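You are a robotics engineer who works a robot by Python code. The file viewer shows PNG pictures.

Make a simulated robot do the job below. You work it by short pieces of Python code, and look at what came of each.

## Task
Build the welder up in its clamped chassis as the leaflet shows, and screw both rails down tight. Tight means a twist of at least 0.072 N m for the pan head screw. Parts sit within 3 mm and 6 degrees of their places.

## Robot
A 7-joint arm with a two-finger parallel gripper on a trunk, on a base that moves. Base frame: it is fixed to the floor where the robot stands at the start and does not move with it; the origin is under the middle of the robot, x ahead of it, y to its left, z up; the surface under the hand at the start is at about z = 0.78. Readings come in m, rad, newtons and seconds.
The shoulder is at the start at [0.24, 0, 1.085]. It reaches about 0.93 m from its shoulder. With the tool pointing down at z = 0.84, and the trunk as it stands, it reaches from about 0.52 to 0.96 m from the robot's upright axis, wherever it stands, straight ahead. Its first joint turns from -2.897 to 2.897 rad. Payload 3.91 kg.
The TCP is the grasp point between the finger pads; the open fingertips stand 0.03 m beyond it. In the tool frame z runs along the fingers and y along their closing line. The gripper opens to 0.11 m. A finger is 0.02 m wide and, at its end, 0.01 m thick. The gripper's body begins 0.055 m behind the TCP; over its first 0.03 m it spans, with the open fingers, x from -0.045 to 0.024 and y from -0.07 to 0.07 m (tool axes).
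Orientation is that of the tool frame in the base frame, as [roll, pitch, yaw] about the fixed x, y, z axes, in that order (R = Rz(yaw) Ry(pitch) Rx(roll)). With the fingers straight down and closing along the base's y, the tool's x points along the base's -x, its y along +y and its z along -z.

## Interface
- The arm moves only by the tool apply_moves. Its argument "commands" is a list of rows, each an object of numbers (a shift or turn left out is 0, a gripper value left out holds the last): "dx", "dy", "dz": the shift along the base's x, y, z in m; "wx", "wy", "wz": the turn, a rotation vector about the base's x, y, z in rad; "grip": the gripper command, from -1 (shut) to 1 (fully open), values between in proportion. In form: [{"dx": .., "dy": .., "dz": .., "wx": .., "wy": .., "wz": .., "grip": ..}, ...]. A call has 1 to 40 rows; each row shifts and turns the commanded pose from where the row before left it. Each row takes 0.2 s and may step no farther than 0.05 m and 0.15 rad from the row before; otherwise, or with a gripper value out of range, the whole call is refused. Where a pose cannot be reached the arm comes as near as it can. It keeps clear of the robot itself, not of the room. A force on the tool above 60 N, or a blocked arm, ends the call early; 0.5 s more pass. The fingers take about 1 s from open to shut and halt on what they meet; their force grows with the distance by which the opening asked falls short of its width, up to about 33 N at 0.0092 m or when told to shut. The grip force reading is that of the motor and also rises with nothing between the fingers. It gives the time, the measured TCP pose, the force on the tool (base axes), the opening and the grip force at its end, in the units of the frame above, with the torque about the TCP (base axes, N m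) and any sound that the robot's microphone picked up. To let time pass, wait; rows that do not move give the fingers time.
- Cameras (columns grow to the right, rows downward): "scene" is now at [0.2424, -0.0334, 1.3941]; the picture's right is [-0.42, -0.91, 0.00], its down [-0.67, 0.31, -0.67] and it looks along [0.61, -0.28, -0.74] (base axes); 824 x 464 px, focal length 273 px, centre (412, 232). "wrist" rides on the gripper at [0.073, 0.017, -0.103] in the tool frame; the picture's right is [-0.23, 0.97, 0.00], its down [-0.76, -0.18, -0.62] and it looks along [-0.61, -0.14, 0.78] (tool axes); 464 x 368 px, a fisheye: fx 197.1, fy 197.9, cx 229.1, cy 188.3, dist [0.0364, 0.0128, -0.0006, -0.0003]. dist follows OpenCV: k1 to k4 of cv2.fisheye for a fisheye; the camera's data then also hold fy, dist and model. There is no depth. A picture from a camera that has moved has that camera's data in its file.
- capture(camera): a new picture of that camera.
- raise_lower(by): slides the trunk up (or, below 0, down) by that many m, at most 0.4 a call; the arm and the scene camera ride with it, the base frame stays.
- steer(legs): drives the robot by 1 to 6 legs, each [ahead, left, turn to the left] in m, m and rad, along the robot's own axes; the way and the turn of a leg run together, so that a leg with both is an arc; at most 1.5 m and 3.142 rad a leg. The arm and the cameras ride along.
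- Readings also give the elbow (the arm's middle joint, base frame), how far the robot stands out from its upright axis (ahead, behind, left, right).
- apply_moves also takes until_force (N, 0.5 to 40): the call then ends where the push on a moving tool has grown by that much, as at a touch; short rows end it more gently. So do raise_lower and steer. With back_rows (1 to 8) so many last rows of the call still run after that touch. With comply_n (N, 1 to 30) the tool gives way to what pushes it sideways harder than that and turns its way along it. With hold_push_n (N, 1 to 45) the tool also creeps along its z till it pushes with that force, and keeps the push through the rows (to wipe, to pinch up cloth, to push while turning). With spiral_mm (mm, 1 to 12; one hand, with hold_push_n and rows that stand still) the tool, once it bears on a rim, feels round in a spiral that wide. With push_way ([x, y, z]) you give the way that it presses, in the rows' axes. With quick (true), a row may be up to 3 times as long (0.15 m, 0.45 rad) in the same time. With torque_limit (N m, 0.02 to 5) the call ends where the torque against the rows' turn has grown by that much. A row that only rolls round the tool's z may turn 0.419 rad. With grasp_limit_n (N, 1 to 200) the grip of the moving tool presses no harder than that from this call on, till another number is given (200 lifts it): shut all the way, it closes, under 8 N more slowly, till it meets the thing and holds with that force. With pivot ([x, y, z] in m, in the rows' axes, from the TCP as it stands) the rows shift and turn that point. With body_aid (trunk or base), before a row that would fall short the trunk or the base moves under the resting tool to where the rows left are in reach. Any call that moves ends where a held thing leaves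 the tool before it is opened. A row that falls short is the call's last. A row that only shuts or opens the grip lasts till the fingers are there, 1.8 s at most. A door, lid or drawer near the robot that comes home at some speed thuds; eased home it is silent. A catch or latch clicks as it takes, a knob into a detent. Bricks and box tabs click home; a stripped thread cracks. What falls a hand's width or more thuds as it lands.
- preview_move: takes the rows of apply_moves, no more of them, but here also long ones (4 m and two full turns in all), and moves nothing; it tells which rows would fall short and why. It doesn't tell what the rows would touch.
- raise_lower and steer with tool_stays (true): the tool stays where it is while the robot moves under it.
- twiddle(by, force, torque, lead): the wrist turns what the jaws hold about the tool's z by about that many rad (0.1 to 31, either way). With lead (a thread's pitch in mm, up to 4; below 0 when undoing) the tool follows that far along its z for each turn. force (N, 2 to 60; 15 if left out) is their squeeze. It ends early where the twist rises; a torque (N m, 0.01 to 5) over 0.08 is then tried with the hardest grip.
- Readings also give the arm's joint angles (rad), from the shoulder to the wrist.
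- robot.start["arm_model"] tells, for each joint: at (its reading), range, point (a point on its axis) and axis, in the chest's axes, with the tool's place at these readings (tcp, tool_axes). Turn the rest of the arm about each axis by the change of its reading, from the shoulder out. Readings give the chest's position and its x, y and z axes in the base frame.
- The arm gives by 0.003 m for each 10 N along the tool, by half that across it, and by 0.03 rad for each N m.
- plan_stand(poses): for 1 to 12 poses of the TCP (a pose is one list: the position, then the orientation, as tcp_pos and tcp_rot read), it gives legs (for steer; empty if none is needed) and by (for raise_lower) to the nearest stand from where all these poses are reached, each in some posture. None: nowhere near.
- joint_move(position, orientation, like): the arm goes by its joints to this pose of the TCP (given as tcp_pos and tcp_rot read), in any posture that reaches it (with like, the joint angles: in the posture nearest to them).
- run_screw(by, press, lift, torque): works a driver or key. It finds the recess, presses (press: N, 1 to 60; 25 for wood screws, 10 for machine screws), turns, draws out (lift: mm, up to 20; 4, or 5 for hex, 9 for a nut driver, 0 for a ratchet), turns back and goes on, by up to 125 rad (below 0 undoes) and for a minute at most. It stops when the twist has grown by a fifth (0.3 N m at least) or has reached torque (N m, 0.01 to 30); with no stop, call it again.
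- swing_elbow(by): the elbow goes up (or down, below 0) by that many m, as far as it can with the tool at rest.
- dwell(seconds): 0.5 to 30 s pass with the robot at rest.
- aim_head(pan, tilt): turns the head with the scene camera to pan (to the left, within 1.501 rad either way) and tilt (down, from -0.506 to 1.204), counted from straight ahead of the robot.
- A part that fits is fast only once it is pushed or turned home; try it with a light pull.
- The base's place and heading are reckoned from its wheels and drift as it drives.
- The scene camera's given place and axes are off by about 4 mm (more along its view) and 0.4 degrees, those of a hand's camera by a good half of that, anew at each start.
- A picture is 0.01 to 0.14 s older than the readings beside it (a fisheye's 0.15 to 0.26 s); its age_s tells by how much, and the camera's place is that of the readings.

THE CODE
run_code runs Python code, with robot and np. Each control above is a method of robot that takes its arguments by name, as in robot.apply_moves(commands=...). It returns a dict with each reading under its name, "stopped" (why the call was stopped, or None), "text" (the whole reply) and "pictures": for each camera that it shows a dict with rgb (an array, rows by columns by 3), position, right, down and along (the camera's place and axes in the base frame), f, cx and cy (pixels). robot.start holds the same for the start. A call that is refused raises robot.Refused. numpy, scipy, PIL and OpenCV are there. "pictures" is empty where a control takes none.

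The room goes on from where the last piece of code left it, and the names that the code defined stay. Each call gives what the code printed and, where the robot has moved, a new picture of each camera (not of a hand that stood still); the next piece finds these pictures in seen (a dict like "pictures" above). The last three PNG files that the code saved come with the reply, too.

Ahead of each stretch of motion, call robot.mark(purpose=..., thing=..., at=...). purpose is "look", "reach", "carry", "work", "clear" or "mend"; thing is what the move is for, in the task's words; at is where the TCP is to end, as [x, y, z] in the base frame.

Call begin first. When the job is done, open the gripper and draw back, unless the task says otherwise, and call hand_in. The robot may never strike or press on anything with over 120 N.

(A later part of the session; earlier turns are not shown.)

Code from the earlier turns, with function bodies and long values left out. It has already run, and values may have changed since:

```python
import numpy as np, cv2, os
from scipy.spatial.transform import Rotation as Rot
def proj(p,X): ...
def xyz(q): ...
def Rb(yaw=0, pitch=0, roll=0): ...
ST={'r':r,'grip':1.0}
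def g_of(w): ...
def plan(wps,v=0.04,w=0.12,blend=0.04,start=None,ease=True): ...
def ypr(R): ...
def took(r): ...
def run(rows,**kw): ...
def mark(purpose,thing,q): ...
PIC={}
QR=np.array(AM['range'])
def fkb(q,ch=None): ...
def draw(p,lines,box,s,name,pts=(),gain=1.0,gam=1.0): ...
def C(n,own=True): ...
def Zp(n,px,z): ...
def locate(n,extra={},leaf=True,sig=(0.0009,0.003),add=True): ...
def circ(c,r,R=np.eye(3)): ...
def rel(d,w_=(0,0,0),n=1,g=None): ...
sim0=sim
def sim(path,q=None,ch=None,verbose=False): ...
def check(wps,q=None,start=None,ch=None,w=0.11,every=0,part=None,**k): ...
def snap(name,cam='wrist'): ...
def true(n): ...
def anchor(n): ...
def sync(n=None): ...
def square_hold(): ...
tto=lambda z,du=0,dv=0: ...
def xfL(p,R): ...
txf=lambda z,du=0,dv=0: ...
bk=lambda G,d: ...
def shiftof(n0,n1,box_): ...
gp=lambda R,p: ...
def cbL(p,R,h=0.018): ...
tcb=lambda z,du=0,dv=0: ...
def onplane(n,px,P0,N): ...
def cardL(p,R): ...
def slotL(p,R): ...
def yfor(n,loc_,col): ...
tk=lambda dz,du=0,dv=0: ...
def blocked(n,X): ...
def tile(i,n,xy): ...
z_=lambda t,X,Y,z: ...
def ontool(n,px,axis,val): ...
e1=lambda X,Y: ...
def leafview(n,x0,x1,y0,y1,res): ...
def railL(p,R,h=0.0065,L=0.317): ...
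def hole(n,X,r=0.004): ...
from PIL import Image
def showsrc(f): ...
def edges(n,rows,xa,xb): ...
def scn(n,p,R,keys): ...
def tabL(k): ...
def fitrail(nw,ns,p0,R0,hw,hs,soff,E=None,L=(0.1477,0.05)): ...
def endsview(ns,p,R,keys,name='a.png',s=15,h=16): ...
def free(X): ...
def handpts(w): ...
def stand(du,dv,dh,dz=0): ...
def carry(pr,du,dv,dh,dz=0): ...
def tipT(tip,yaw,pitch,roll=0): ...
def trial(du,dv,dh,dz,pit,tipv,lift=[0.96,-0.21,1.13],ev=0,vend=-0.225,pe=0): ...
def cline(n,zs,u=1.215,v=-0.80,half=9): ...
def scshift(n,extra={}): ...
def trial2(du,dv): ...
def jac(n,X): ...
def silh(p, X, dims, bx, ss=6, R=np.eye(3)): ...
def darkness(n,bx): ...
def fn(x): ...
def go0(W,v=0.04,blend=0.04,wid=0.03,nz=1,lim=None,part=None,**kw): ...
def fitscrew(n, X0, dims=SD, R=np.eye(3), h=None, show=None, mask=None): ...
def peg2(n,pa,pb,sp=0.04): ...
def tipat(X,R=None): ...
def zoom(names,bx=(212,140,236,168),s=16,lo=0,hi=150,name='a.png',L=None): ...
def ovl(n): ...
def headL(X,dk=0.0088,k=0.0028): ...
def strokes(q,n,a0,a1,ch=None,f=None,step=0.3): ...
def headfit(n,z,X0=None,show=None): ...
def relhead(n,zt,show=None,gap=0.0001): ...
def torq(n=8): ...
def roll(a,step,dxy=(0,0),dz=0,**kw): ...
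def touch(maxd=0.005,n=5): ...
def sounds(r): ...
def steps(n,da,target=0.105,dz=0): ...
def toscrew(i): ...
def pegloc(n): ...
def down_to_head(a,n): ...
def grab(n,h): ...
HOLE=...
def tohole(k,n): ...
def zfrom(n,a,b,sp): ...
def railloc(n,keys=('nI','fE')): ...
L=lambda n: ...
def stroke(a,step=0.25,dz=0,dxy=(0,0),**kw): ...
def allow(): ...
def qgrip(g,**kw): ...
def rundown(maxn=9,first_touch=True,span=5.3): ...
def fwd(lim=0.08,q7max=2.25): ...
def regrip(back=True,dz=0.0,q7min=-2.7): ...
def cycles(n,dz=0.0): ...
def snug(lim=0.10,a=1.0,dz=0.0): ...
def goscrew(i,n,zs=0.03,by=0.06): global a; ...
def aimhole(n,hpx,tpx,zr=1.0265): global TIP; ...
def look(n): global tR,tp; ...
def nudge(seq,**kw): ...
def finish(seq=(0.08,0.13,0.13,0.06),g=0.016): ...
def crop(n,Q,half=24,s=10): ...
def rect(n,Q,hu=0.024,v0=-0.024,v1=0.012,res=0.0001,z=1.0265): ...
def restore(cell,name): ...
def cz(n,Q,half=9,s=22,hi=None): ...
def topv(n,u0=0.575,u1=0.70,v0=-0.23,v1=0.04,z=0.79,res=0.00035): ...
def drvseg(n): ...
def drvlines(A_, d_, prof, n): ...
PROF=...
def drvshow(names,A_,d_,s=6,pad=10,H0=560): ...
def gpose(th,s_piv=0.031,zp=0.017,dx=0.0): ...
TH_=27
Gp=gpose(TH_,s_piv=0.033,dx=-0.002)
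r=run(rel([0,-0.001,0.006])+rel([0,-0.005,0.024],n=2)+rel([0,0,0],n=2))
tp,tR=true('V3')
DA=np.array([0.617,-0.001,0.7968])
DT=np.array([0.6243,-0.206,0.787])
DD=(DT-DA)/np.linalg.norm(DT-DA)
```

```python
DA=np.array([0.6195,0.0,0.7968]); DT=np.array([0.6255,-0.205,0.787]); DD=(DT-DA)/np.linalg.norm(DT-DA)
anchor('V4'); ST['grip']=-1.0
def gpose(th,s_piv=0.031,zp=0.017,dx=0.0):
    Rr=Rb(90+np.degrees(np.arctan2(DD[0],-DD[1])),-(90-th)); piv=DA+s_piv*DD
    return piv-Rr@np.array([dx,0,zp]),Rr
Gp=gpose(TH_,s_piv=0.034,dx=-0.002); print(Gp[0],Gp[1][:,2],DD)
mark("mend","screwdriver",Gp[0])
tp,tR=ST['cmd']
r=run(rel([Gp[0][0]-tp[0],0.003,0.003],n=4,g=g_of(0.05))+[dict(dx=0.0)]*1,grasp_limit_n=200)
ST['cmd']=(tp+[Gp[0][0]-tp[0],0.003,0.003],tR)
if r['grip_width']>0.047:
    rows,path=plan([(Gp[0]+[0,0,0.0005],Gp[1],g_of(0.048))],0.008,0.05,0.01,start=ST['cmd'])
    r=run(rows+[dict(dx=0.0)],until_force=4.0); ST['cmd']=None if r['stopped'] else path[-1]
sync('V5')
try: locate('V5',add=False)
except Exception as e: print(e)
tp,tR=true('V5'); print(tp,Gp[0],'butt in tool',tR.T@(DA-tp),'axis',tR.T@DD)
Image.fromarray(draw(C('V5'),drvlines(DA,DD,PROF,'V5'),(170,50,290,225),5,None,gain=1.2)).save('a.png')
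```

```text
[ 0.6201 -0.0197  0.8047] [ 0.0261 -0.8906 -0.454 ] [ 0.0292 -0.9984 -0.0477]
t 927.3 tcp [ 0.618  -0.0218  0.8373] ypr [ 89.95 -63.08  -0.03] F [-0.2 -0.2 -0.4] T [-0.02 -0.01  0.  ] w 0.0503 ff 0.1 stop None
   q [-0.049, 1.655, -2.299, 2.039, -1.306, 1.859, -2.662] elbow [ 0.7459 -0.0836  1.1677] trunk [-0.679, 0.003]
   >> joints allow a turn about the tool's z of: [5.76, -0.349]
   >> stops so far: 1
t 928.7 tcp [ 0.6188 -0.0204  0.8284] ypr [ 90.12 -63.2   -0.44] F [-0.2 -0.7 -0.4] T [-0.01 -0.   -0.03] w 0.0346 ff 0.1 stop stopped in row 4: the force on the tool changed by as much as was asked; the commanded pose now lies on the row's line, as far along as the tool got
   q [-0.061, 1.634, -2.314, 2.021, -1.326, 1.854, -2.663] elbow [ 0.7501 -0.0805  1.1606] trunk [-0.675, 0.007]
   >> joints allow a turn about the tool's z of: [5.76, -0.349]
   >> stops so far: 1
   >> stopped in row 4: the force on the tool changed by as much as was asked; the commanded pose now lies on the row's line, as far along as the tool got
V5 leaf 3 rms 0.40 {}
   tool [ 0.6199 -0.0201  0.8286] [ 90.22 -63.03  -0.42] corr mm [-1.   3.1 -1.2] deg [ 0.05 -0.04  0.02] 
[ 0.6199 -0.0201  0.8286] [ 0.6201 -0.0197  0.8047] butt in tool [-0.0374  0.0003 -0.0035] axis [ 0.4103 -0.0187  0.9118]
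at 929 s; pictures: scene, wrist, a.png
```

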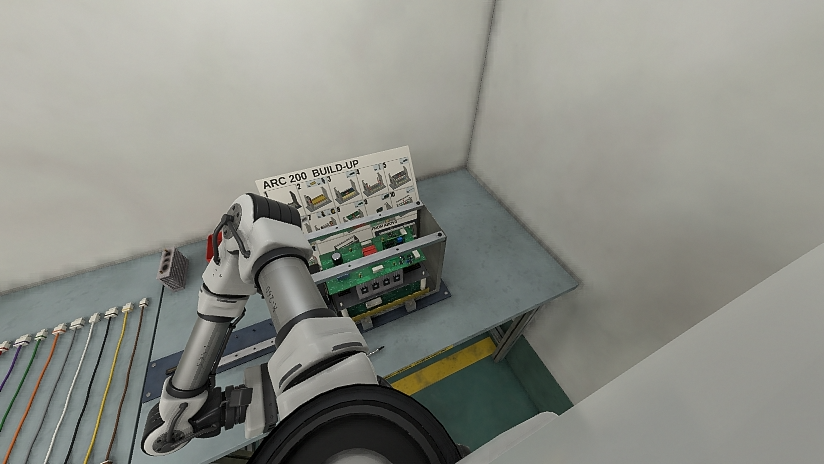

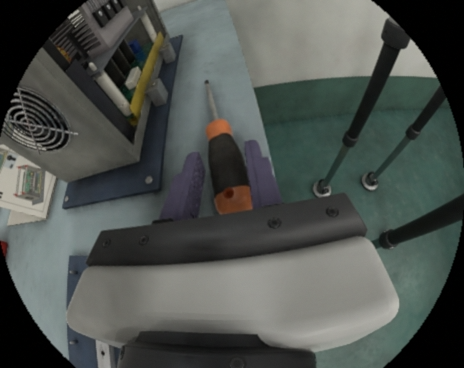

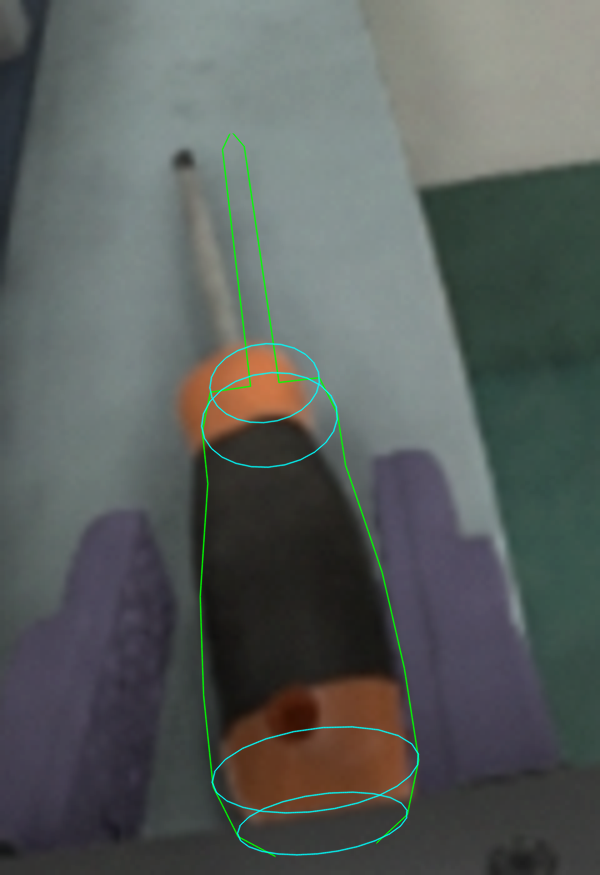

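```python
def run(rows,**kw):
    for i in range(0,len(rows),40):
        r=robot.apply_moves(commands=rows[i:i+40],**kw)
        gs=[x['grip'] for x in rows[i:i+40] if 'grip' in x]
        if gs: ST['grip']=gs[-1]
        took(r)
        if r['stopped']: break
    return r
ST['cmd']=None
sync('V6'); snap('V6s','scene'); locate('V6',add=False); print(ST['r']['grip_width'],ST['r']['time'])
print(Zp('V6',(206.2,81.0),0.787))
DA=np.array([0.618,0.0,0.7968]); DT=np.array([0.6385,-0.204,0.787]); DD=(DT-DA)/np.linalg.norm(DT-DA)
Image.fromarray(np.hstack([draw(C(n),drvlines(DA,DD,PROF,n),(170,60,290,225),5,None,gain=1.2) for n in ('V5','V6')])).save('a.png')
Image.fromarray(drvshow(['V6s'],DA,DD,H0=400)).save('b.png')
```

```text
V6 leaf 3 rms 0.40 {}
   tool [ 0.6199 -0.0201  0.8286] [ 90.23 -63.03  -0.41] corr mm [-1.   3.1 -1.2] deg [ 0.05 -0.04  0.02] 
0.0346 928.7
[ 0.6395 -0.1988  0.787 ]
at 929 s; pictures: a.png, b.png
```

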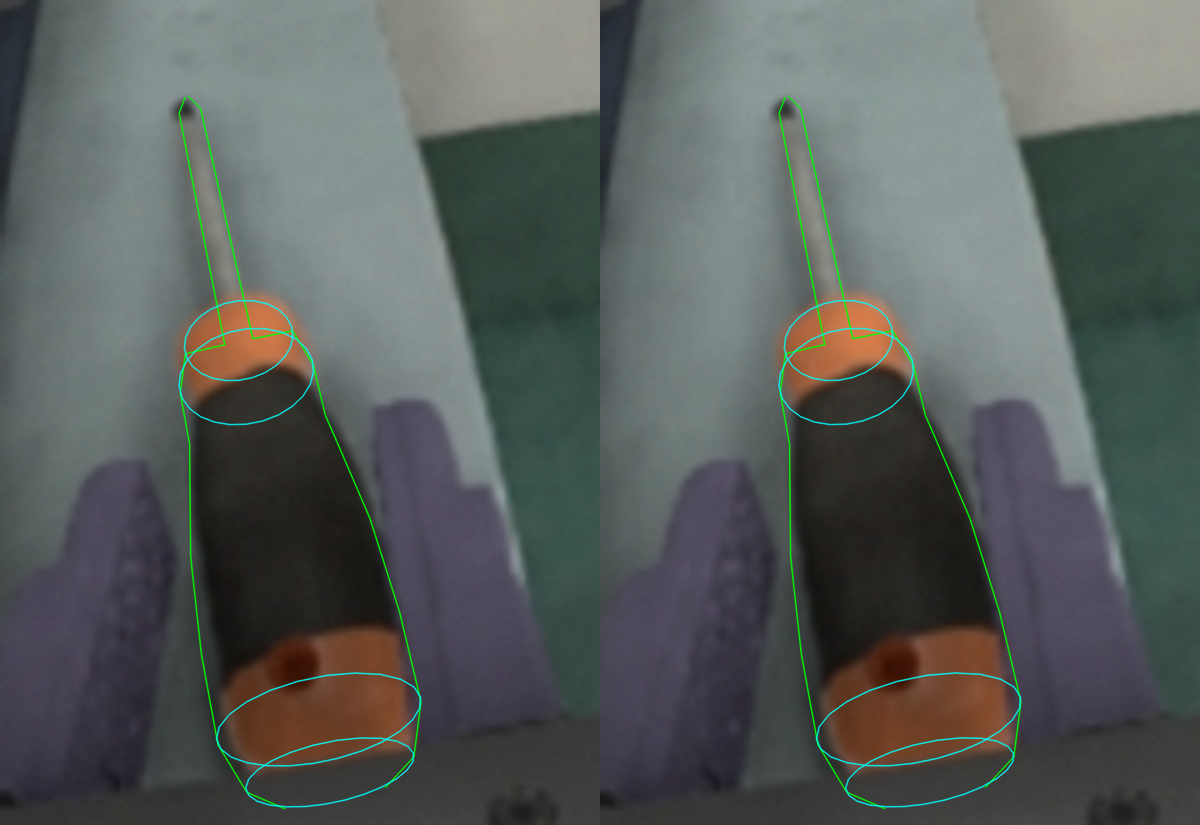

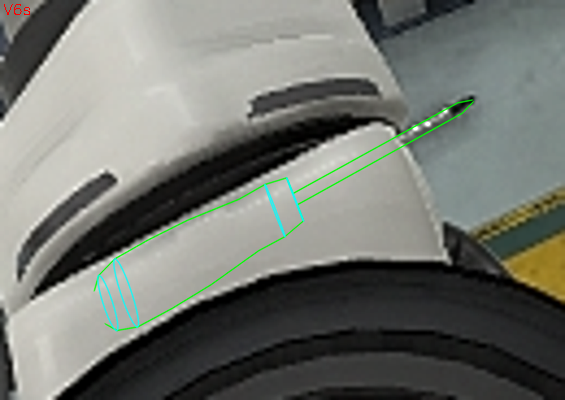

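```python
DT=np.array([0.639,-0.204,0.787]); DD=(DT-DA)/np.linalg.norm(DT-DA)
anchor('V6'); Gp=gpose(TH_,s_piv=0.034,dx=-0.002); tp,tR=ST['cmd']
mark("mend","screwdriver",Gp[0])
r=qgrip(g_of(0.052)); print(r['grip_width'])
rows,path=plan([(Gp[0]+[0,0,0.0003],Gp[1],g_of(0.048))],0.008,0.04,0.01,start=ST['cmd']); print([round(x['grip'],2) for x in rows])
r=run(rows+[dict(dx=0.0)],until_force=4.0); ST['cmd']=None if r['stopped'] else path[-1]
sync('V7')
try: locate('V7',add=False)
except Exception as e: print(e)
tp,tR=true('V7'); print(tp,Gp[0],'butt in tool',tR.T@(DA-tp),'axis',tR.T@DD)
Image.fromarray(draw(C('V7'),drvlines(DA,DD,PROF,'V7'),(170,50,290,225),5,None,gain=1.2)).save('a.png')
```

```text
0.0516
[-0.06, -0.08, -0.1, -0.12, -0.13]
t 931.1 tcp [ 0.6185 -0.0201  0.8045] ypr [ 96.08 -63.14   0.26] F [-1.  -0.2  0.4] T [ 0.01 -0.03  0.03] w 0.0489 ff 0.0 stop None
   q [-0.106, 1.59, -2.36, 2.002, -1.41, 1.843, -2.695] elbow [ 0.7459 -0.0673  1.1428] trunk [-0.675, 0.007]
   >> joints allow a turn about the tool's z of: [5.76, -0.175]
   >> stops so far: 1
V7 leaf 1 rms 0.12 {}
   tool [ 0.6195 -0.0188  0.8036] [ 96.57 -62.96   0.65] corr mm [-1.9  3.2 -2.5] deg [ 0.13  0.23 -0.02] ('true-aim mm', array([-0.5,  0.8, -1.4]), array([0.01, 0.3 , 0.12]))
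[ 0.6195 -0.0188  0.8036] [ 0.62   -0.0196  0.8047] butt in tool [-0.0146 -0.0005 -0.0137] axis [0.4116 0.0018 0.9114]
at 931 s; pictures: scene, wrist, a.png
```

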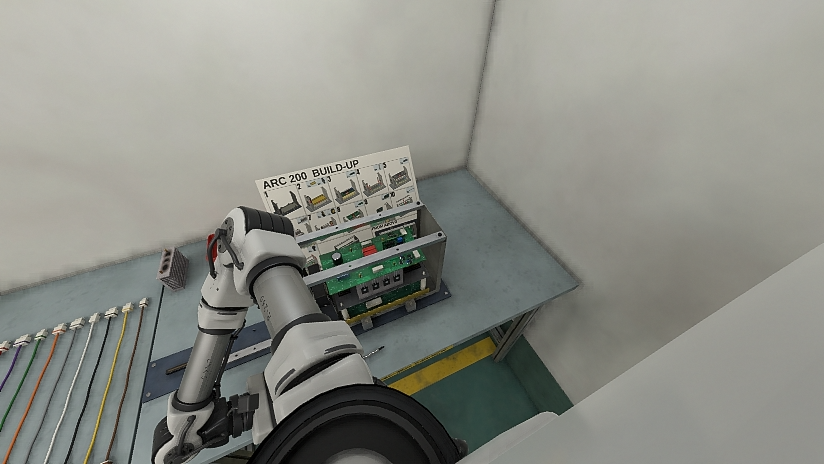

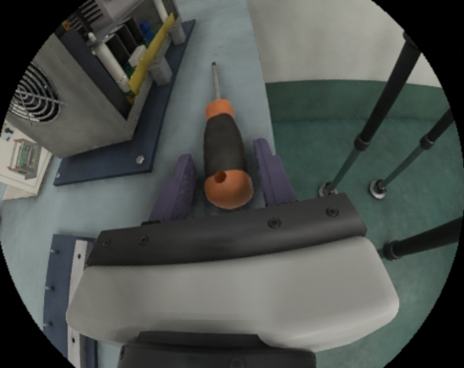

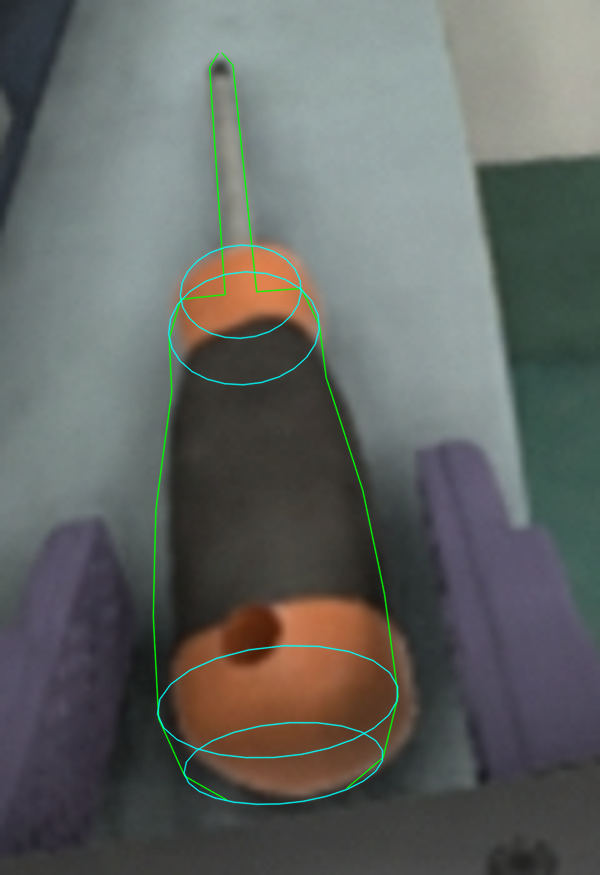

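```python
r=qgrip(-1,grasp_limit_n=200); print(r['grip_width'],r['finger_force'],r['contact_force'],r['wrist_torque'],r['time'])
r=run([dict(dx=0.0)]*2)
sync('V8')
Image.fromarray(np.hstack([draw(C(n),drvlines(DA,DD,PROF,n) if n=='V7' else [],(170,50,290,225),5,None,gain=1.4) for n in ('V7','V8')])).save('a.png')
```

```text
0.0324 33.2 [-0.3, -0.1, -0.3] [0.01, 0.0, -0.02] 932.4
t 932.9 tcp [ 0.6184 -0.0202  0.8045] ypr [ 96.14 -63.14   0.26] F [ 0.3 -0.3 -1. ] T [ 0.01 -0.02  0.  ] w 0.0324 ff 33.4 stop None
   q [-0.106, 1.59, -2.36, 2.004, -1.41, 1.843, -2.695] elbow [ 0.7455 -0.0687  1.1411] trunk [-0.675, 0.007]
   >> mean force: [-0.1, 0.03, -0.44]
   >> joints allow a turn about the tool's z of: [5.76, -0.175]
   >> stops so far: 1
at 933 s; pictures: scene, wrist, a.png
```

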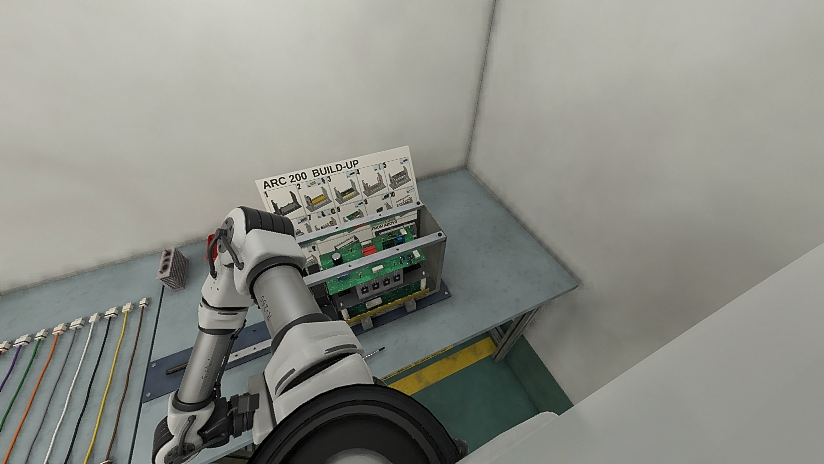

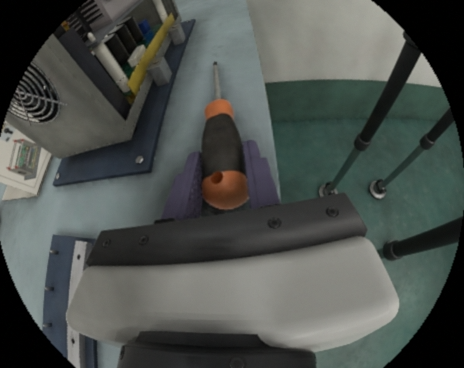

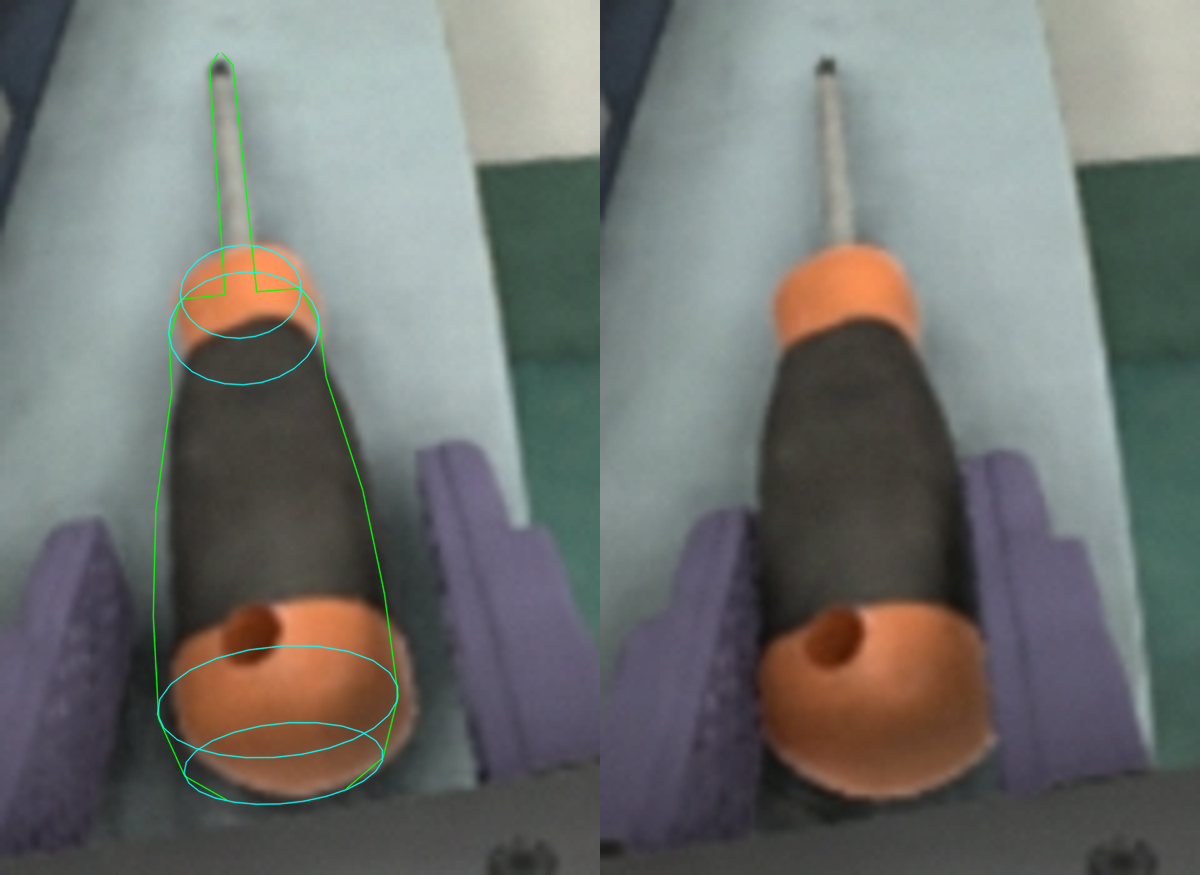

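```python
try: locate('V8',add=False)
except Exception as e: print(e)
tp,tR=true('V8'); G_GRASP=(tp.copy(),tR.copy())
print(tp,ypr(tR))
Image.fromarray(zoom(['V8'],bx=(200,52,232,112),s=14,hi=None)).save('a.png')
AXD=np.array([0.4116,0.0,0.9114]); AXD/=np.linalg.norm(AXD); DTIP=np.array([-0.0146,0,-0.0137])+0.205*AXD; print(DTIP)
def dpose(X_,psi):
    R1=Rb(psi,np.degrees(np.arctan2(AXD[0],AXD[2]))); a_=R1@AXD
    R1=Rot.from_rotvec(np.cross(a_,[0,0,-1.])).as_matrix()@R1
    return np.array(X_)-R1@DTIP,R1
print(dpose(HOLE['LN'],0)[1]@AXD)
def nullscan(pose,q0):
    o=sim0([pose],q0)[0]
    for _ in range(3): o=sim0([pose],o[0])[0]
    if o[3]>1e-3: return None
    best=None
    for sg in (1,-1):
        q_=o[0].copy(); pn=None
        for it in range(60):
            m_=np.min(np.minimum(q_-QR[:,0],QR[:,1]-q_)); el=fkb(q_)[2][3]
            if best is None or m_>best[0]: best=(m_,q_.copy(),el)
            p1,R1,pts,axs=fkb(q_); J=np.r_[np.cross(axs,p1-pts).T,axs.T]; n_=np.linalg.svd(J)[2][-1]
            n_=n_*(sg*np.sign(n_[2]) if pn is None else np.sign(n_@pn)); pn=n_
            qn=q_+0.05*n_
            if (qn<QR[:,0]-0.02).any() or (qn>QR[:,1]+0.02).any(): break
            oo=sim0([pose],np.clip(qn,QR[:,0],QR[:,1]))[0]
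            if oo[3]>1e-3: break
            q_=oo[0]
    return best
for k in ('LN','LF','RF','RN'):
    print(k)
    for psi in range(90,-271,-30):
        q0=np.array([0.9 if k[0]=='L' else 1.4,2.0,-1.3,1.9,-1.0,1.8,np.clip(np.radians(-psi)-(2.0 if k[0]=='L' else 2.7),-2.9,2.9)])
        b_=nullscan(dpose(HOLE[k]+[0,0,0.002],psi),q0)
        print('  ',psi,None if b_ is None else (round(float(b_[0]),2),np.round(b_[1],2).tolist(),np.round(b_[2],2).tolist()))
```

```text
V8 leaf 1 rms 0.12 {}
   tool [ 0.6192 -0.0191  0.8035] [ 96.59 -62.95   0.75] corr mm [-2.1  2.9 -2.6] deg [ 0.13  0.26 -0.09] ('true-aim mm', array([-0.8,  0.5, -1.5]), array([0.01, 0.35, 0.04]))
[ 0.6192 -0.0191  0.8035] [ 96.5888 -62.9509   0.7524]
[0.0698 0.     0.1731]
[-0.  0. -1.]
LN
   90 None
   60 (0.14, [1.01, 1.48, -0.72, 2.23, -1.18, 1.87, -2.86], [0.61, -0.42, 1.16])
   30 (0.25, [1.12, 1.67, -0.78, 2.32, -1.24, 1.75, -2.35], [0.57, -0.44, 1.22])
   0 (0.23, [1.12, 1.85, -0.84, 2.34, -1.27, 1.77, -1.79], [0.57, -0.42, 1.28])
   -30 (0.15, [1.05, 2.01, -0.94, 2.28, -1.23, 1.85, -1.25], [0.58, -0.39, 1.33])
   -60 (0.06, [0.95, 2.11, -1.06, 2.17, -1.14, 1.95, -0.76], [0.59, -0.36, 1.36])
   -90 (0.0, [0.89, 2.16, -1.19, 2.04, -1.0, 2.0, -0.3], [0.6, -0.34, 1.37])
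   -120 None
   -150 (0.02, [0.9, 2.14, -1.32, 1.85, -0.72, 1.99, 0.59], [0.61, -0.34, 1.36])
   -180 (0.09, [0.98, 2.07, -1.28, 1.83, -0.64, 1.91, 1.07], [0.6, -0.37, 1.34])
   -210 (0.2, [1.06, 1.95, -1.18, 1.88, -0.65, 1.81, 1.59], [0.58, -0.4, 1.3])
   -240 (0.32, [1.15, 1.84, -1.07, 1.98, -0.73, 1.69, 2.12], [0.56, -0.43, 1.27])
   -270 (0.35, [1.25, 1.79, -0.98, 2.11, -0.84, 1.56, 2.65], [0.53, -0.45, 1.26])
LF
   90 None
   60 None
   30 (0.39, [1.06, 1.78, -1.01, 2.03, -1.35, 1.6, -2.58], [0.59, -0.42, 1.25])
   0 (0.3, [1.01, 1.87, -1.05, 2.06, -1.44, 1.7, -2.0], [0.6, -0.4, 1.28])
   -30 (0.18, [0.91, 1.98, -1.13, 2.0, -1.44, 1.83, -1.46], [0.62, -0.37, 1.32])
   -60 (0.08, [0.81, 2.08, -1.26, 1.87, -1.35, 1.93, -0.99], [0.63, -0.33, 1.34])
   -90 (0.01, [0.72, 2.16, -1.42, 1.71, -1.19, 1.99, -0.55], [0.64, -0.3, 1.36])
   -120 None
   -150 None
   -180 (0.03, [0.73, 2.12, -1.55, 1.42, -0.72, 1.97, 0.82], [0.64, -0.31, 1.35])
   -210 (0.14, [0.85, 2.03, -1.42, 1.48, -0.7, 1.86, 1.35], [0.63, -0.35, 1.32])
   -240 (0.26, [0.95, 1.88, -1.23, 1.61, -0.81, 1.75, 1.93], [0.62, -0.39, 1.28])
   -270 (0.37, [1.03, 1.79, -1.11, 1.77, -0.97, 1.63, 2.51], [0.6, -0.41, 1.25])
RF
   90 None
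   60 None
   30 None
   0 (0.25, [1.49, 1.64, -0.97, 1.83, -1.5, 1.73, -2.75], [0.46, -0.49, 1.21])
   -30 (0.32, [1.52, 1.84, -1.12, 1.87, -1.51, 1.66, -2.19], [0.44, -0.47, 1.27])
   -60 (0.21, [1.43, 1.95, -1.21, 1.82, -1.54, 1.78, -1.66], [0.47, -0.45, 1.3])
   -90 (0.1, [1.33, 2.06, -1.35, 1.69, -1.44, 1.88, -1.19], [0.5, -0.43, 1.34])
   -120 (0.02, [1.21, 2.12, -1.5, 1.51, -1.31, 1.99, -0.76], [0.54, -0.4, 1.35])
   -150 None
   -180 None
   -210 None
   -240 (0.08, [1.25, 2.09, -1.64, 1.17, -0.69, 1.92, 1.1], [0.53, -0.42, 1.34])
   -270 (0.21, [1.39, 1.95, -1.39, 1.32, -0.8, 1.8, 1.7], [0.49, -0.45, 1.3])
RN
   90 None
   60 None
   30 None
   0 (0.26, [1.77, 1.62, -0.88, 2.08, -1.34, 1.75, -2.74], [0.35, -0.49, 1.2])
   -30 (0.34, [1.83, 1.82, -0.98, 2.14, -1.37, 1.66, -2.19], [0.34, -0.47, 1.27])
   -60 (0.22, [1.74, 1.93, -1.04, 2.12, -1.41, 1.79, -1.63], [0.37, -0.47, 1.3])
   -90 (0.11, [1.65, 2.05, -1.15, 2.02, -1.34, 1.9, -1.12], [0.4, -0.45, 1.34])
   -120 (0.02, [1.55, 2.12, -1.28, 1.88, -1.22, 1.99, -0.66], [0.44, -0.43, 1.36])
   -150 None
   -180 None
   -210 (0.02, [1.52, 2.14, -1.49, 1.55, -0.74, 1.99, 0.68], [0.44, -0.43, 1.36])
   -240 (0.1, [1.62, 2.06, -1.41, 1.57, -0.68, 1.89, 1.19], [0.41, -0.45, 1.33])
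   -270 (0.23, [1.72, 1.92, -1.25, 1.67, -0.74, 1.78, 1.75], [0.38, -0.47, 1.29])
at 933 s; pictures: a.png
```

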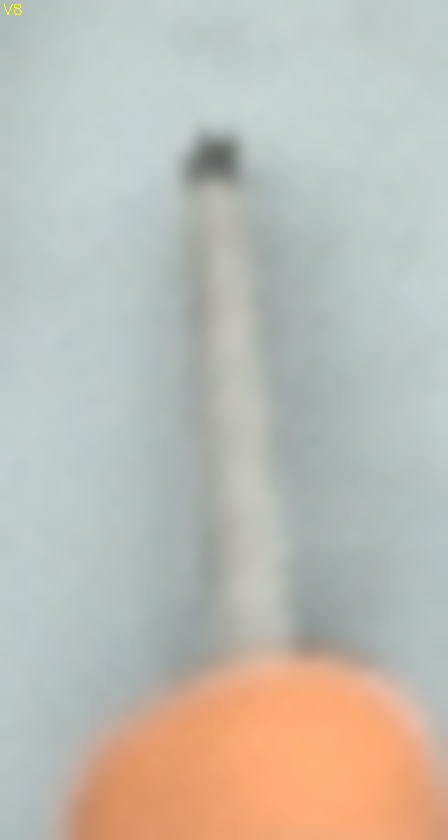

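```python
DTIP=ontool('V8',(214.9,61.4),2,0.1731); print(DTIP)
AXD=DTIP-np.array([-0.0146,0,-0.0137]); AXD/=np.linalg.norm(AXD); print(AXD,np.degrees(np.arctan2(AXD[0],AXD[2])))
def drvpts():
    P_=[]; A_=DTIP-0.205*AXD; e1_=np.array([0,1.,0]); e2_=np.cross(AXD,e1_)
    for s,r_ in [(0.005,0.015),(0.03,0.017),(0.06,0.016),(0.1,0.013),(0.12,0.003),(0.14,0.003),(0.16,0.003),(0.18,0.003),(0.197,0.003),(0.205,0.0)]:
        for t in np.arange(6)*np.pi/3: P_.append(A_+s*AXD+r_*(np.cos(t)*e1_+np.sin(t)*e2_))
    return np.array(P_)
def selfd(path,q=None):
    o=sim(path,q); out=[]
    for (p,R_),(qq,el,wr,err) in zip(path,o):
        pts=fkb(qq)[2]; P_=p+drvpts()@R_.T; A_=np.r_[np.linspace(pts[1],pts[3],15),np.linspace(pts[3],pts[5],10)[:8]]
        out.append(np.linalg.norm(P_[:,None]-A_[None],axis=2).min()-0.06)
    return np.round(min(out),3)
anchor('V8'); ST['held']=(np.zeros(3),np.eye(3)); ST['grip']=-1.0
HEAD=0.0035
def over(k,h,psi): return dpose(HOLE[k]+[0,0,HEAD+h],psi)
tp,tR=ST['cmd']; Hh=over('LN',0.010,30)
W=[(tp+[0,0.003,0.05],tR),(np.array([0.63,0.04,1.03]),Rb(85,-35)),(np.array([0.655,0.02,1.24]),Rb(55,5)),over('LN',0.045,32),Hh]
check(W,w=0.033,part=drvpts(),every=2,blend=0.06)
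rows,path=plan(W,0.04,0.12,0.06,start=ST['cmd']); print(selfd(path)); print(robot.preview_move(commands=rows[:40])['text'])
```

```text
[0.0677 0.0012 0.1731]
[0.4032 0.0059 0.9151] 23.77724162622133
0 [ 0.6192 -0.0181  0.8193] [-0.12  1.63 -2.35  2.03 -1.37  1.83 -2.7 ] el [ 0.744 -0.061  1.157] err 0.0000 {'fing': 0.01, 'body': 0.017, 'part': 0.009}
2 [ 0.621  -0.0066  0.8818] [-0.06  1.81 -2.23  2.14 -1.26  1.79 -2.71] el [ 0.742 -0.079  1.224] err 0.0001 {}
4 [0.626  0.0192 0.9646] [ 0.09  2.   -1.98  2.21 -1.11  1.73 -2.76] el [ 0.724 -0.127  1.298] err 0.0000 {}
6 [0.6309 0.0341 1.0306] [ 0.3   2.02 -1.67  2.23 -1.04  1.77 -2.75] el [ 0.713 -0.19   1.314] err 0.0000 {}
8 [0.6378 0.0337 1.0957] [ 0.47  2.01 -1.39  2.23 -0.98  1.8  -2.66] el [ 0.696 -0.245  1.318] err 0.0000 {}
10 [0.6447 0.0282 1.1535] [ 0.62  1.99 -1.16  2.22 -0.93  1.81 -2.59] el [ 0.675 -0.29   1.32 ] err 0.0000 {}
12 [0.6532 0.0195 1.2086] [ 0.74  1.97 -0.97  2.18 -0.91  1.8  -2.52] el [ 0.653 -0.326  1.318] err 0.0000 {}
14 [ 0.6717 -0.0096  1.2423] [ 0.88  1.93 -0.84  2.17 -0.94  1.78 -2.47] el [ 0.624 -0.367  1.308] err 0.0000 {}
16 [ 0.7042 -0.066   1.255 ] [ 1.07  1.85 -0.77  2.19 -1.05  1.76 -2.47] el [ 0.58  -0.416  1.283] err 0.0000 {}
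18 [ 0.7197 -0.0932  1.2421] [ 1.19  1.8  -0.78  2.25 -1.14  1.67 -2.43] el [ 0.546 -0.442  1.268] err 0.0000 {'part': 0.028}
19 [ 0.7197 -0.0931  1.2262] [ 1.2   1.79 -0.81  2.29 -1.16  1.64 -2.4 ] el [ 0.543 -0.445  1.263] err 0.0000 {'part': 0.012}
rows 20 min {'up': 0.071, 'fore': 0.064, 'wrist': 0.089, 'fing': 0.01, 'body': 0.017, 'cam': 0.11, 'part': 0.009} maxerr 0.0001 qend [ 1.2   1.79 -0.81  2.29 -1.16  1.64 -2.4 ] el [ 0.543 -0.445  1.263]
0.123
every row is in reach
at 933 s; pictures: scene, wrist
```

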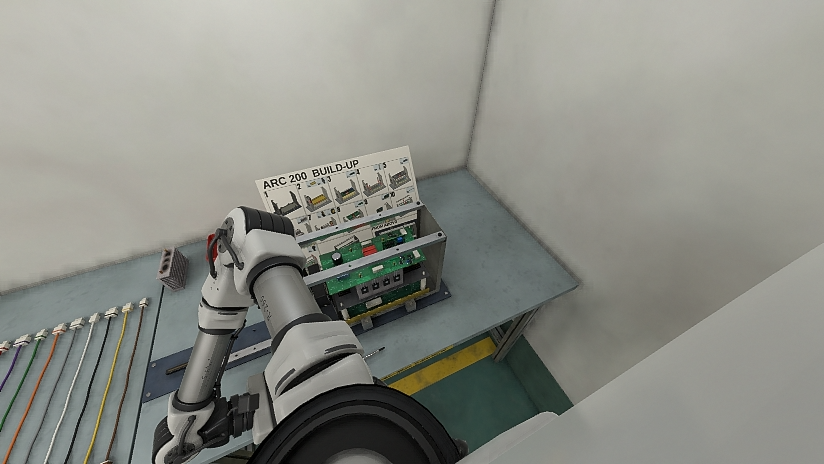

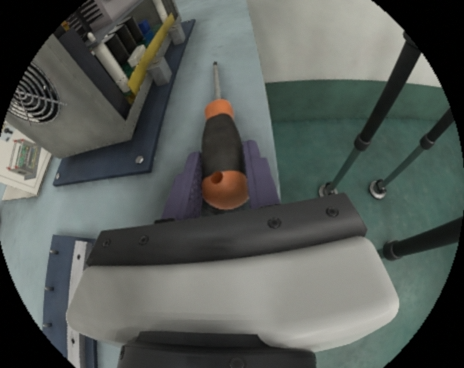

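```python
Hh=over('LN',0.012,30)
W=[(tp+[0,0.003,0.05],tR),(np.array([0.63,0.04,1.03]),Rb(85,-35)),(np.array([0.655,0.02,1.24]),Rb(55,5)),over('LN',0.045,32),Hh]
mark("carry","screwdriver",over('LN',0.0,30)[0])
r=go0(W,v=0.036,wid=0.033,blend=0.06,nz=2,part=drvpts(),lim=dict(fing=0.0))
sync('V9'); snap('V9s','scene')
try: locate('V9',add=False)
except Exception as e: print(e)
def dshow(n,k,name='a.png',half=22,s=14):
    tp,tR=true(n); T_=tp+tR@DTIP; m=proj(C(n),xyz(T_)); x,y=int(m[0]),int(m[1])
    L=lambda n:[(np.array([T_,T_-0.03*(tR@AXD)]),(0,255,0)),(circ(HOLE[k]+[0,0,0.001],0.004),(255,0,0)),(circ(HOLE[k]+[0,0,HEAD],0.0027),(255,255,0))]
    bx=(x-half,max(0,y-half-6),x+half,max(0,y-half-6)+2*half+6)
    Image.fromarray(np.hstack([zoom([n],hi=None,bx=bx,s=s),zoom([n],hi=None,bx=bx,L=L,s=s)])).save(name); print('box',bx,'tip px',m,'tip-head',T_-HOLE[k]-[0,0,HEAD],'axis',tR@AXD)
dshow('V9','LN')
```

```text
rows 21 min {'up': 0.069, 'fore': 0.063, 'wrist': 0.087, 'fing': 0.009, 'body': 0.017, 'cam': 0.109, 'part': 0.008} maxerr 0.0001 qend [ 1.2   1.79 -0.81  2.29 -1.16  1.65 -2.41] el [ 0.543 -0.445  1.264]
t 937.8 tcp [ 0.7201 -0.0952  1.2297] ypr [29.73 23.72 -0.55] F [ 0.8  0.1 -1.4] T [0.04 0.03 0.  ] w 0.0324 ff 32.9 stop None
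   q [1.192, 1.782, -0.803, 2.278, -1.168, 1.669, -2.402] elbow [ 0.5475 -0.4456  1.2615] trunk [-0.675, 0.007]
   >> mean force: [0.0, -0.21, -0.91]
   >> joints allow a turn about the tool's z of: [1.396, -0.698]
   >> stops so far: 1
V9 leaf 56 rms 0.30 {}
   tool [ 0.7203 -0.0939  1.2307] [29.75 24.08 -0.68] corr mm [-1.6  2.3  0.9] deg [ 0.05 -0.27 -0.23] ('true-aim mm', array([ 0.6, -0.7,  2.5]), array([-0.09, -0.4 , -0.52]))
box (192, 33, 236, 83) tip px [214.9077  61.3641] tip-head [ 0.002  -0.0011  0.0145] axis [ 0.007  -0.0017 -1.    ]
at 938 s; pictures: scene, wrist, a.png
```

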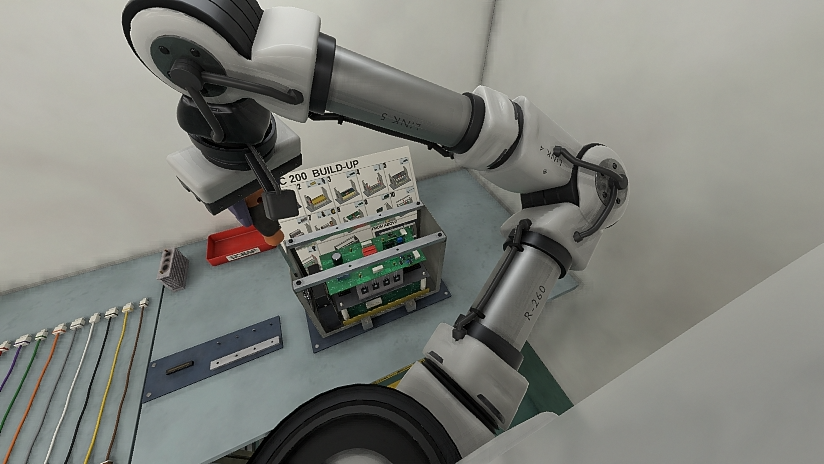

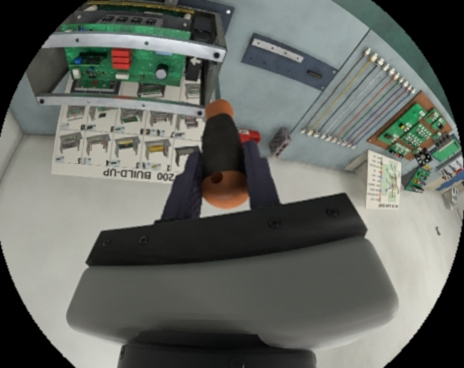

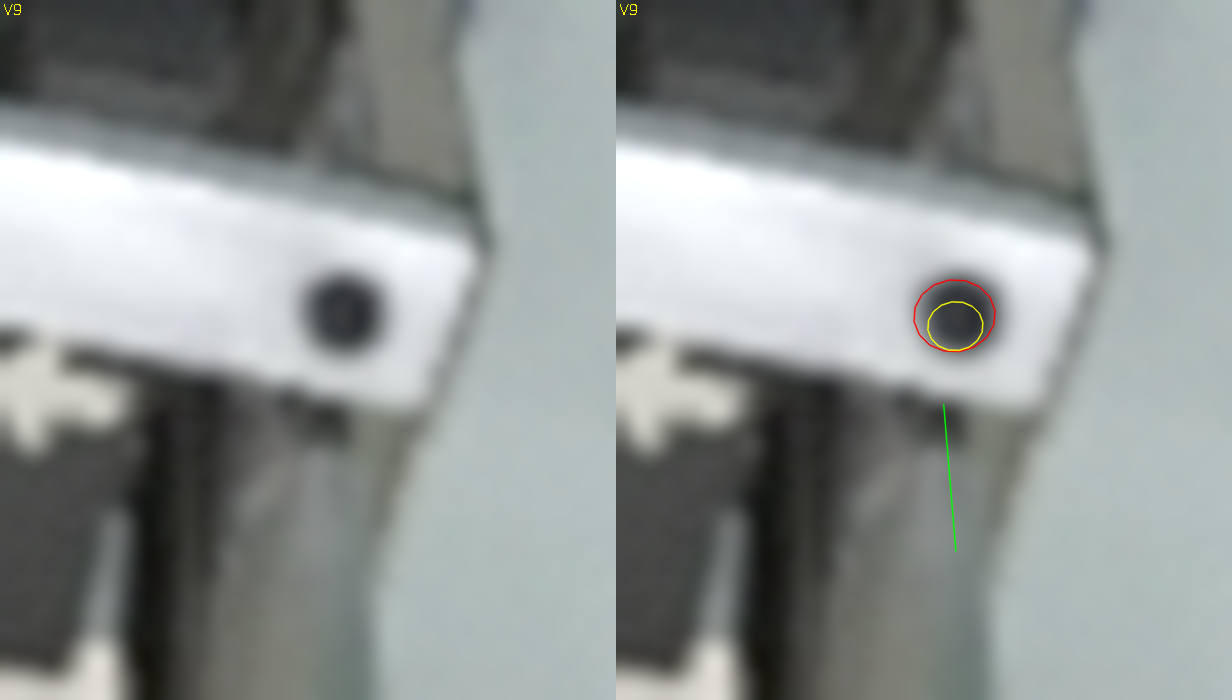

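```python
HD=np.array([0.0086,0.0033,0.0065,0.004,0.0001])
def seehead(n,k,dz=0.0):
    X_=fitscrew(n,HOLE[k]+[0,0,dz],dims=HD,h=6); X_=fitscrew(n,X_,dims=HD,h=6); return X_
Xs=seehead('V9','LN'); tp,tR=true('V9'); T_=tp+tR@DTIP; print(Xs,Xs-HOLE['LN'],'tip-screw',T_-Xs)
m=proj(C('V9s'),xyz(T_)); x,y=int(m[0]),int(m[1]); bx=(x-26,y-46,x+22,y+22)
L=lambda n:[(np.array([T_,T_-0.104*(tR@AXD)]),(0,255,0)),(circ(Xs+[0,0,0.001],0.004),(255,0,0))]
Image.fromarray(np.hstack([zoom(['V9s'],hi=None,bx=bx,s=12),zoom(['V9s'],hi=None,bx=bx,L=L,s=12)])).save('a.png'); print(bx,m)
```

```text
[ 0.7261 -0.0887  1.027 ] [-0.0003  0.0004  0.    ] tip-screw [ 0.0022 -0.0016  0.018 ]
(270, 230, 318, 298) [296.3491 276.503 ]
at 938 s; pictures: a.png
```

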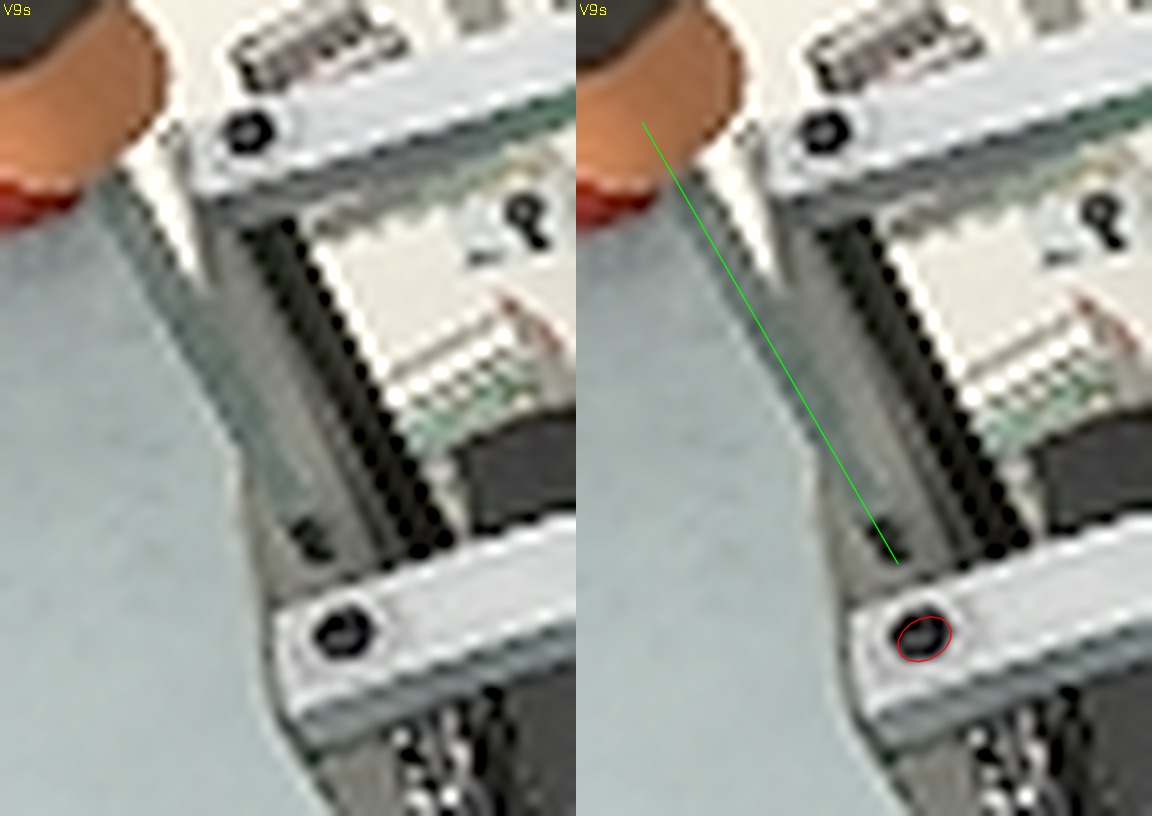

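```python
HOLE['LN']=Xs.copy()
r=run(rel([-0.0021,0.0019,-0.0112],n=3)+rel([0,0,0],n=2)); ST['cmd']=None
sync('V10'); snap('V10s','scene'); locate('V10',add=False)
dshow('V10','LN')
def sshow(n,k,name='b.png'):
    tp,tR=true(n); T_=tp+tR@DTIP; m=proj(C(n+'s'),xyz(T_)); x,y=int(m[0]),int(m[1]); bx=(x-16,y-22,x+14,y+14)
    L=lambda n:[(np.array([T_,T_-0.104*(tR@AXD)]),(0,255,0)),(circ(HOLE[k]+[0,0,0.001],0.004),(255,0,0))]
    Image.fromarray(np.hstack([zoom([n+'s'],hi=None,bx=bx,s=16),zoom([n+'s'],hi=None,bx=bx,L=L,s=16)])).save(name)
sshow('V10','LN')
```

```text
t 938.9 tcp [ 0.7171 -0.0926  1.2189] ypr [29.73 23.95 -0.55] F [-0.8  0.1  2.8] T [ 0.01 -0.04  0.03] w 0.0324 ff 33.2 stop None
   q [1.196, 1.77, -0.815, 2.309, -1.183, 1.655, -2.386] elbow [ 0.5505 -0.4449  1.2581] trunk [-0.675, 0.007]
   >> mean force: [0.02, -0.28, 2.77]
   >> joints allow a turn about the tool's z of: [1.571, -0.698]
   >> stops so far: 1
V10 leaf 55 rms 0.23 {}
   tool [ 0.7179 -0.0917  1.2209] [29.73 24.22 -0.64] corr mm [-1.7  2.6  0.6] deg [ 0.04 -0.22 -0.13] 
box (192, 33, 236, 83) tip px [214.9077  61.3641] tip-head [0.0002 0.0009 0.0048] axis [ 0.0089 -0.     -1.    ]
at 939 s; pictures: scene, wrist, a.png, b.png
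```

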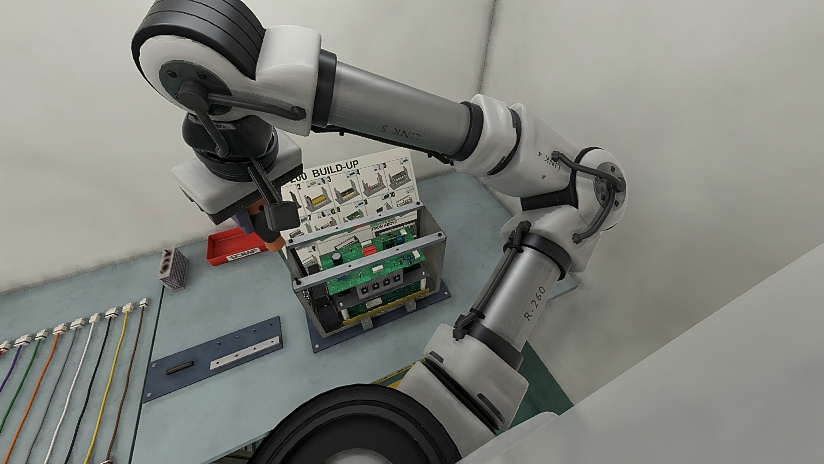

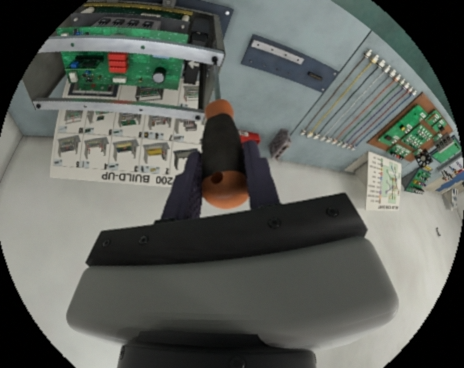

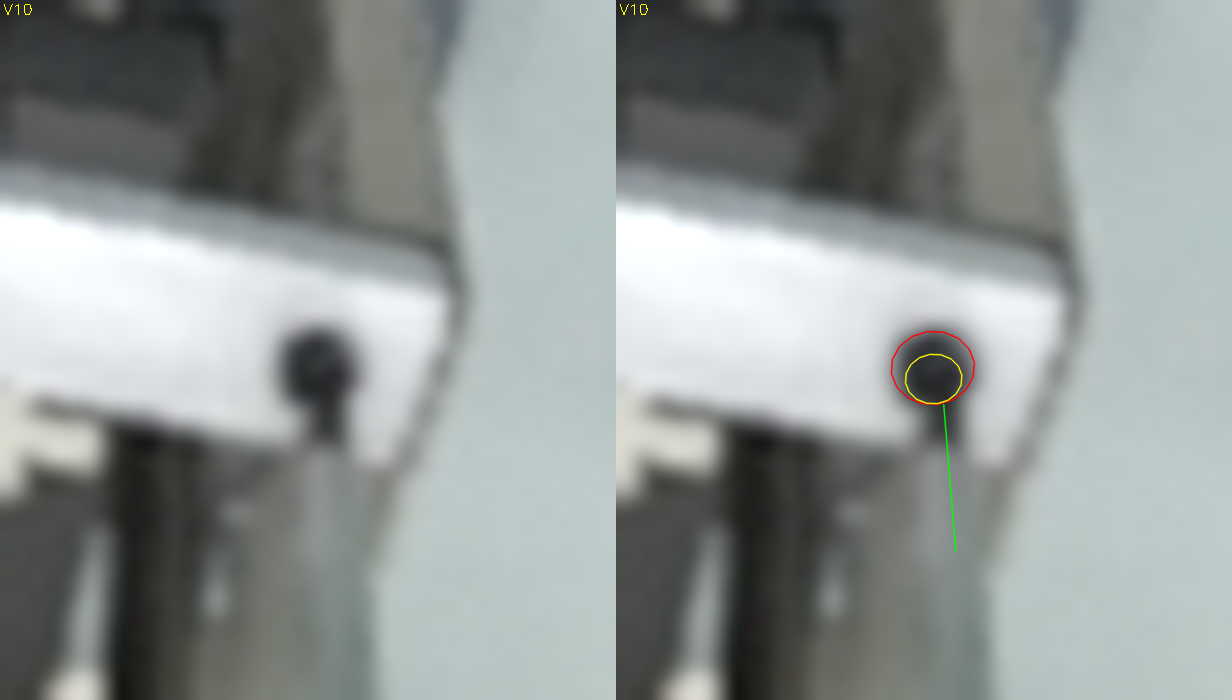

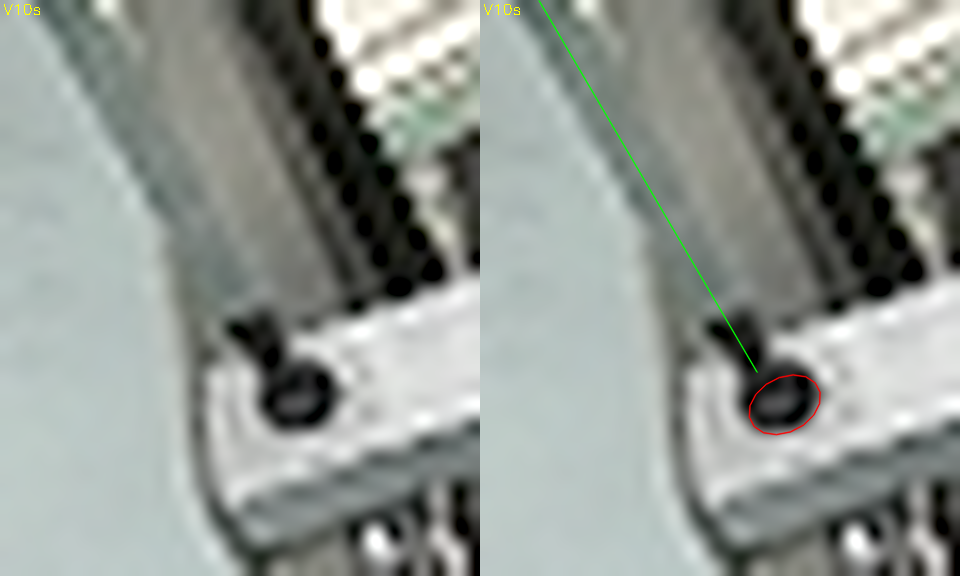

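```python
tp,tR=true('V10'); Xs=seehead('V10','LN'); print(Xs)
for px in [(214.9,61.4),(214.7,60.8),(214.7,60.2)]:
    T_=Zp('V10',px,1.0303); print(px,T_-Xs,tR.T@(T_-tp))
Image.fromarray(np.hstack([zoom(['V8','V9','V10'],hi=None,bx=(205,50,225,74),s=24)])).save('a.png')
torq(5)
```

```text
[ 0.7268 -0.0883  1.027 ]
(214.9, 61.4) [0.0019 0.0013 0.0033] [0.0675 0.0008 0.1787]
(214.7, 60.8) [0.0011 0.0008 0.0033] [0.0684 0.0007 0.1783]
(214.7, 60.2) [0.0002 0.0006 0.0033] [0.0692 0.001  0.1779]
   torque [ 0.02  -0.044  0.008] +-0.009 Tz [ 0.04 -0.03  0.01  0.02  0.  ] F [0.6 0.  2.3] w 0.0324 z 1.2201
at 940 s; pictures: scene, wrist, a.png
```

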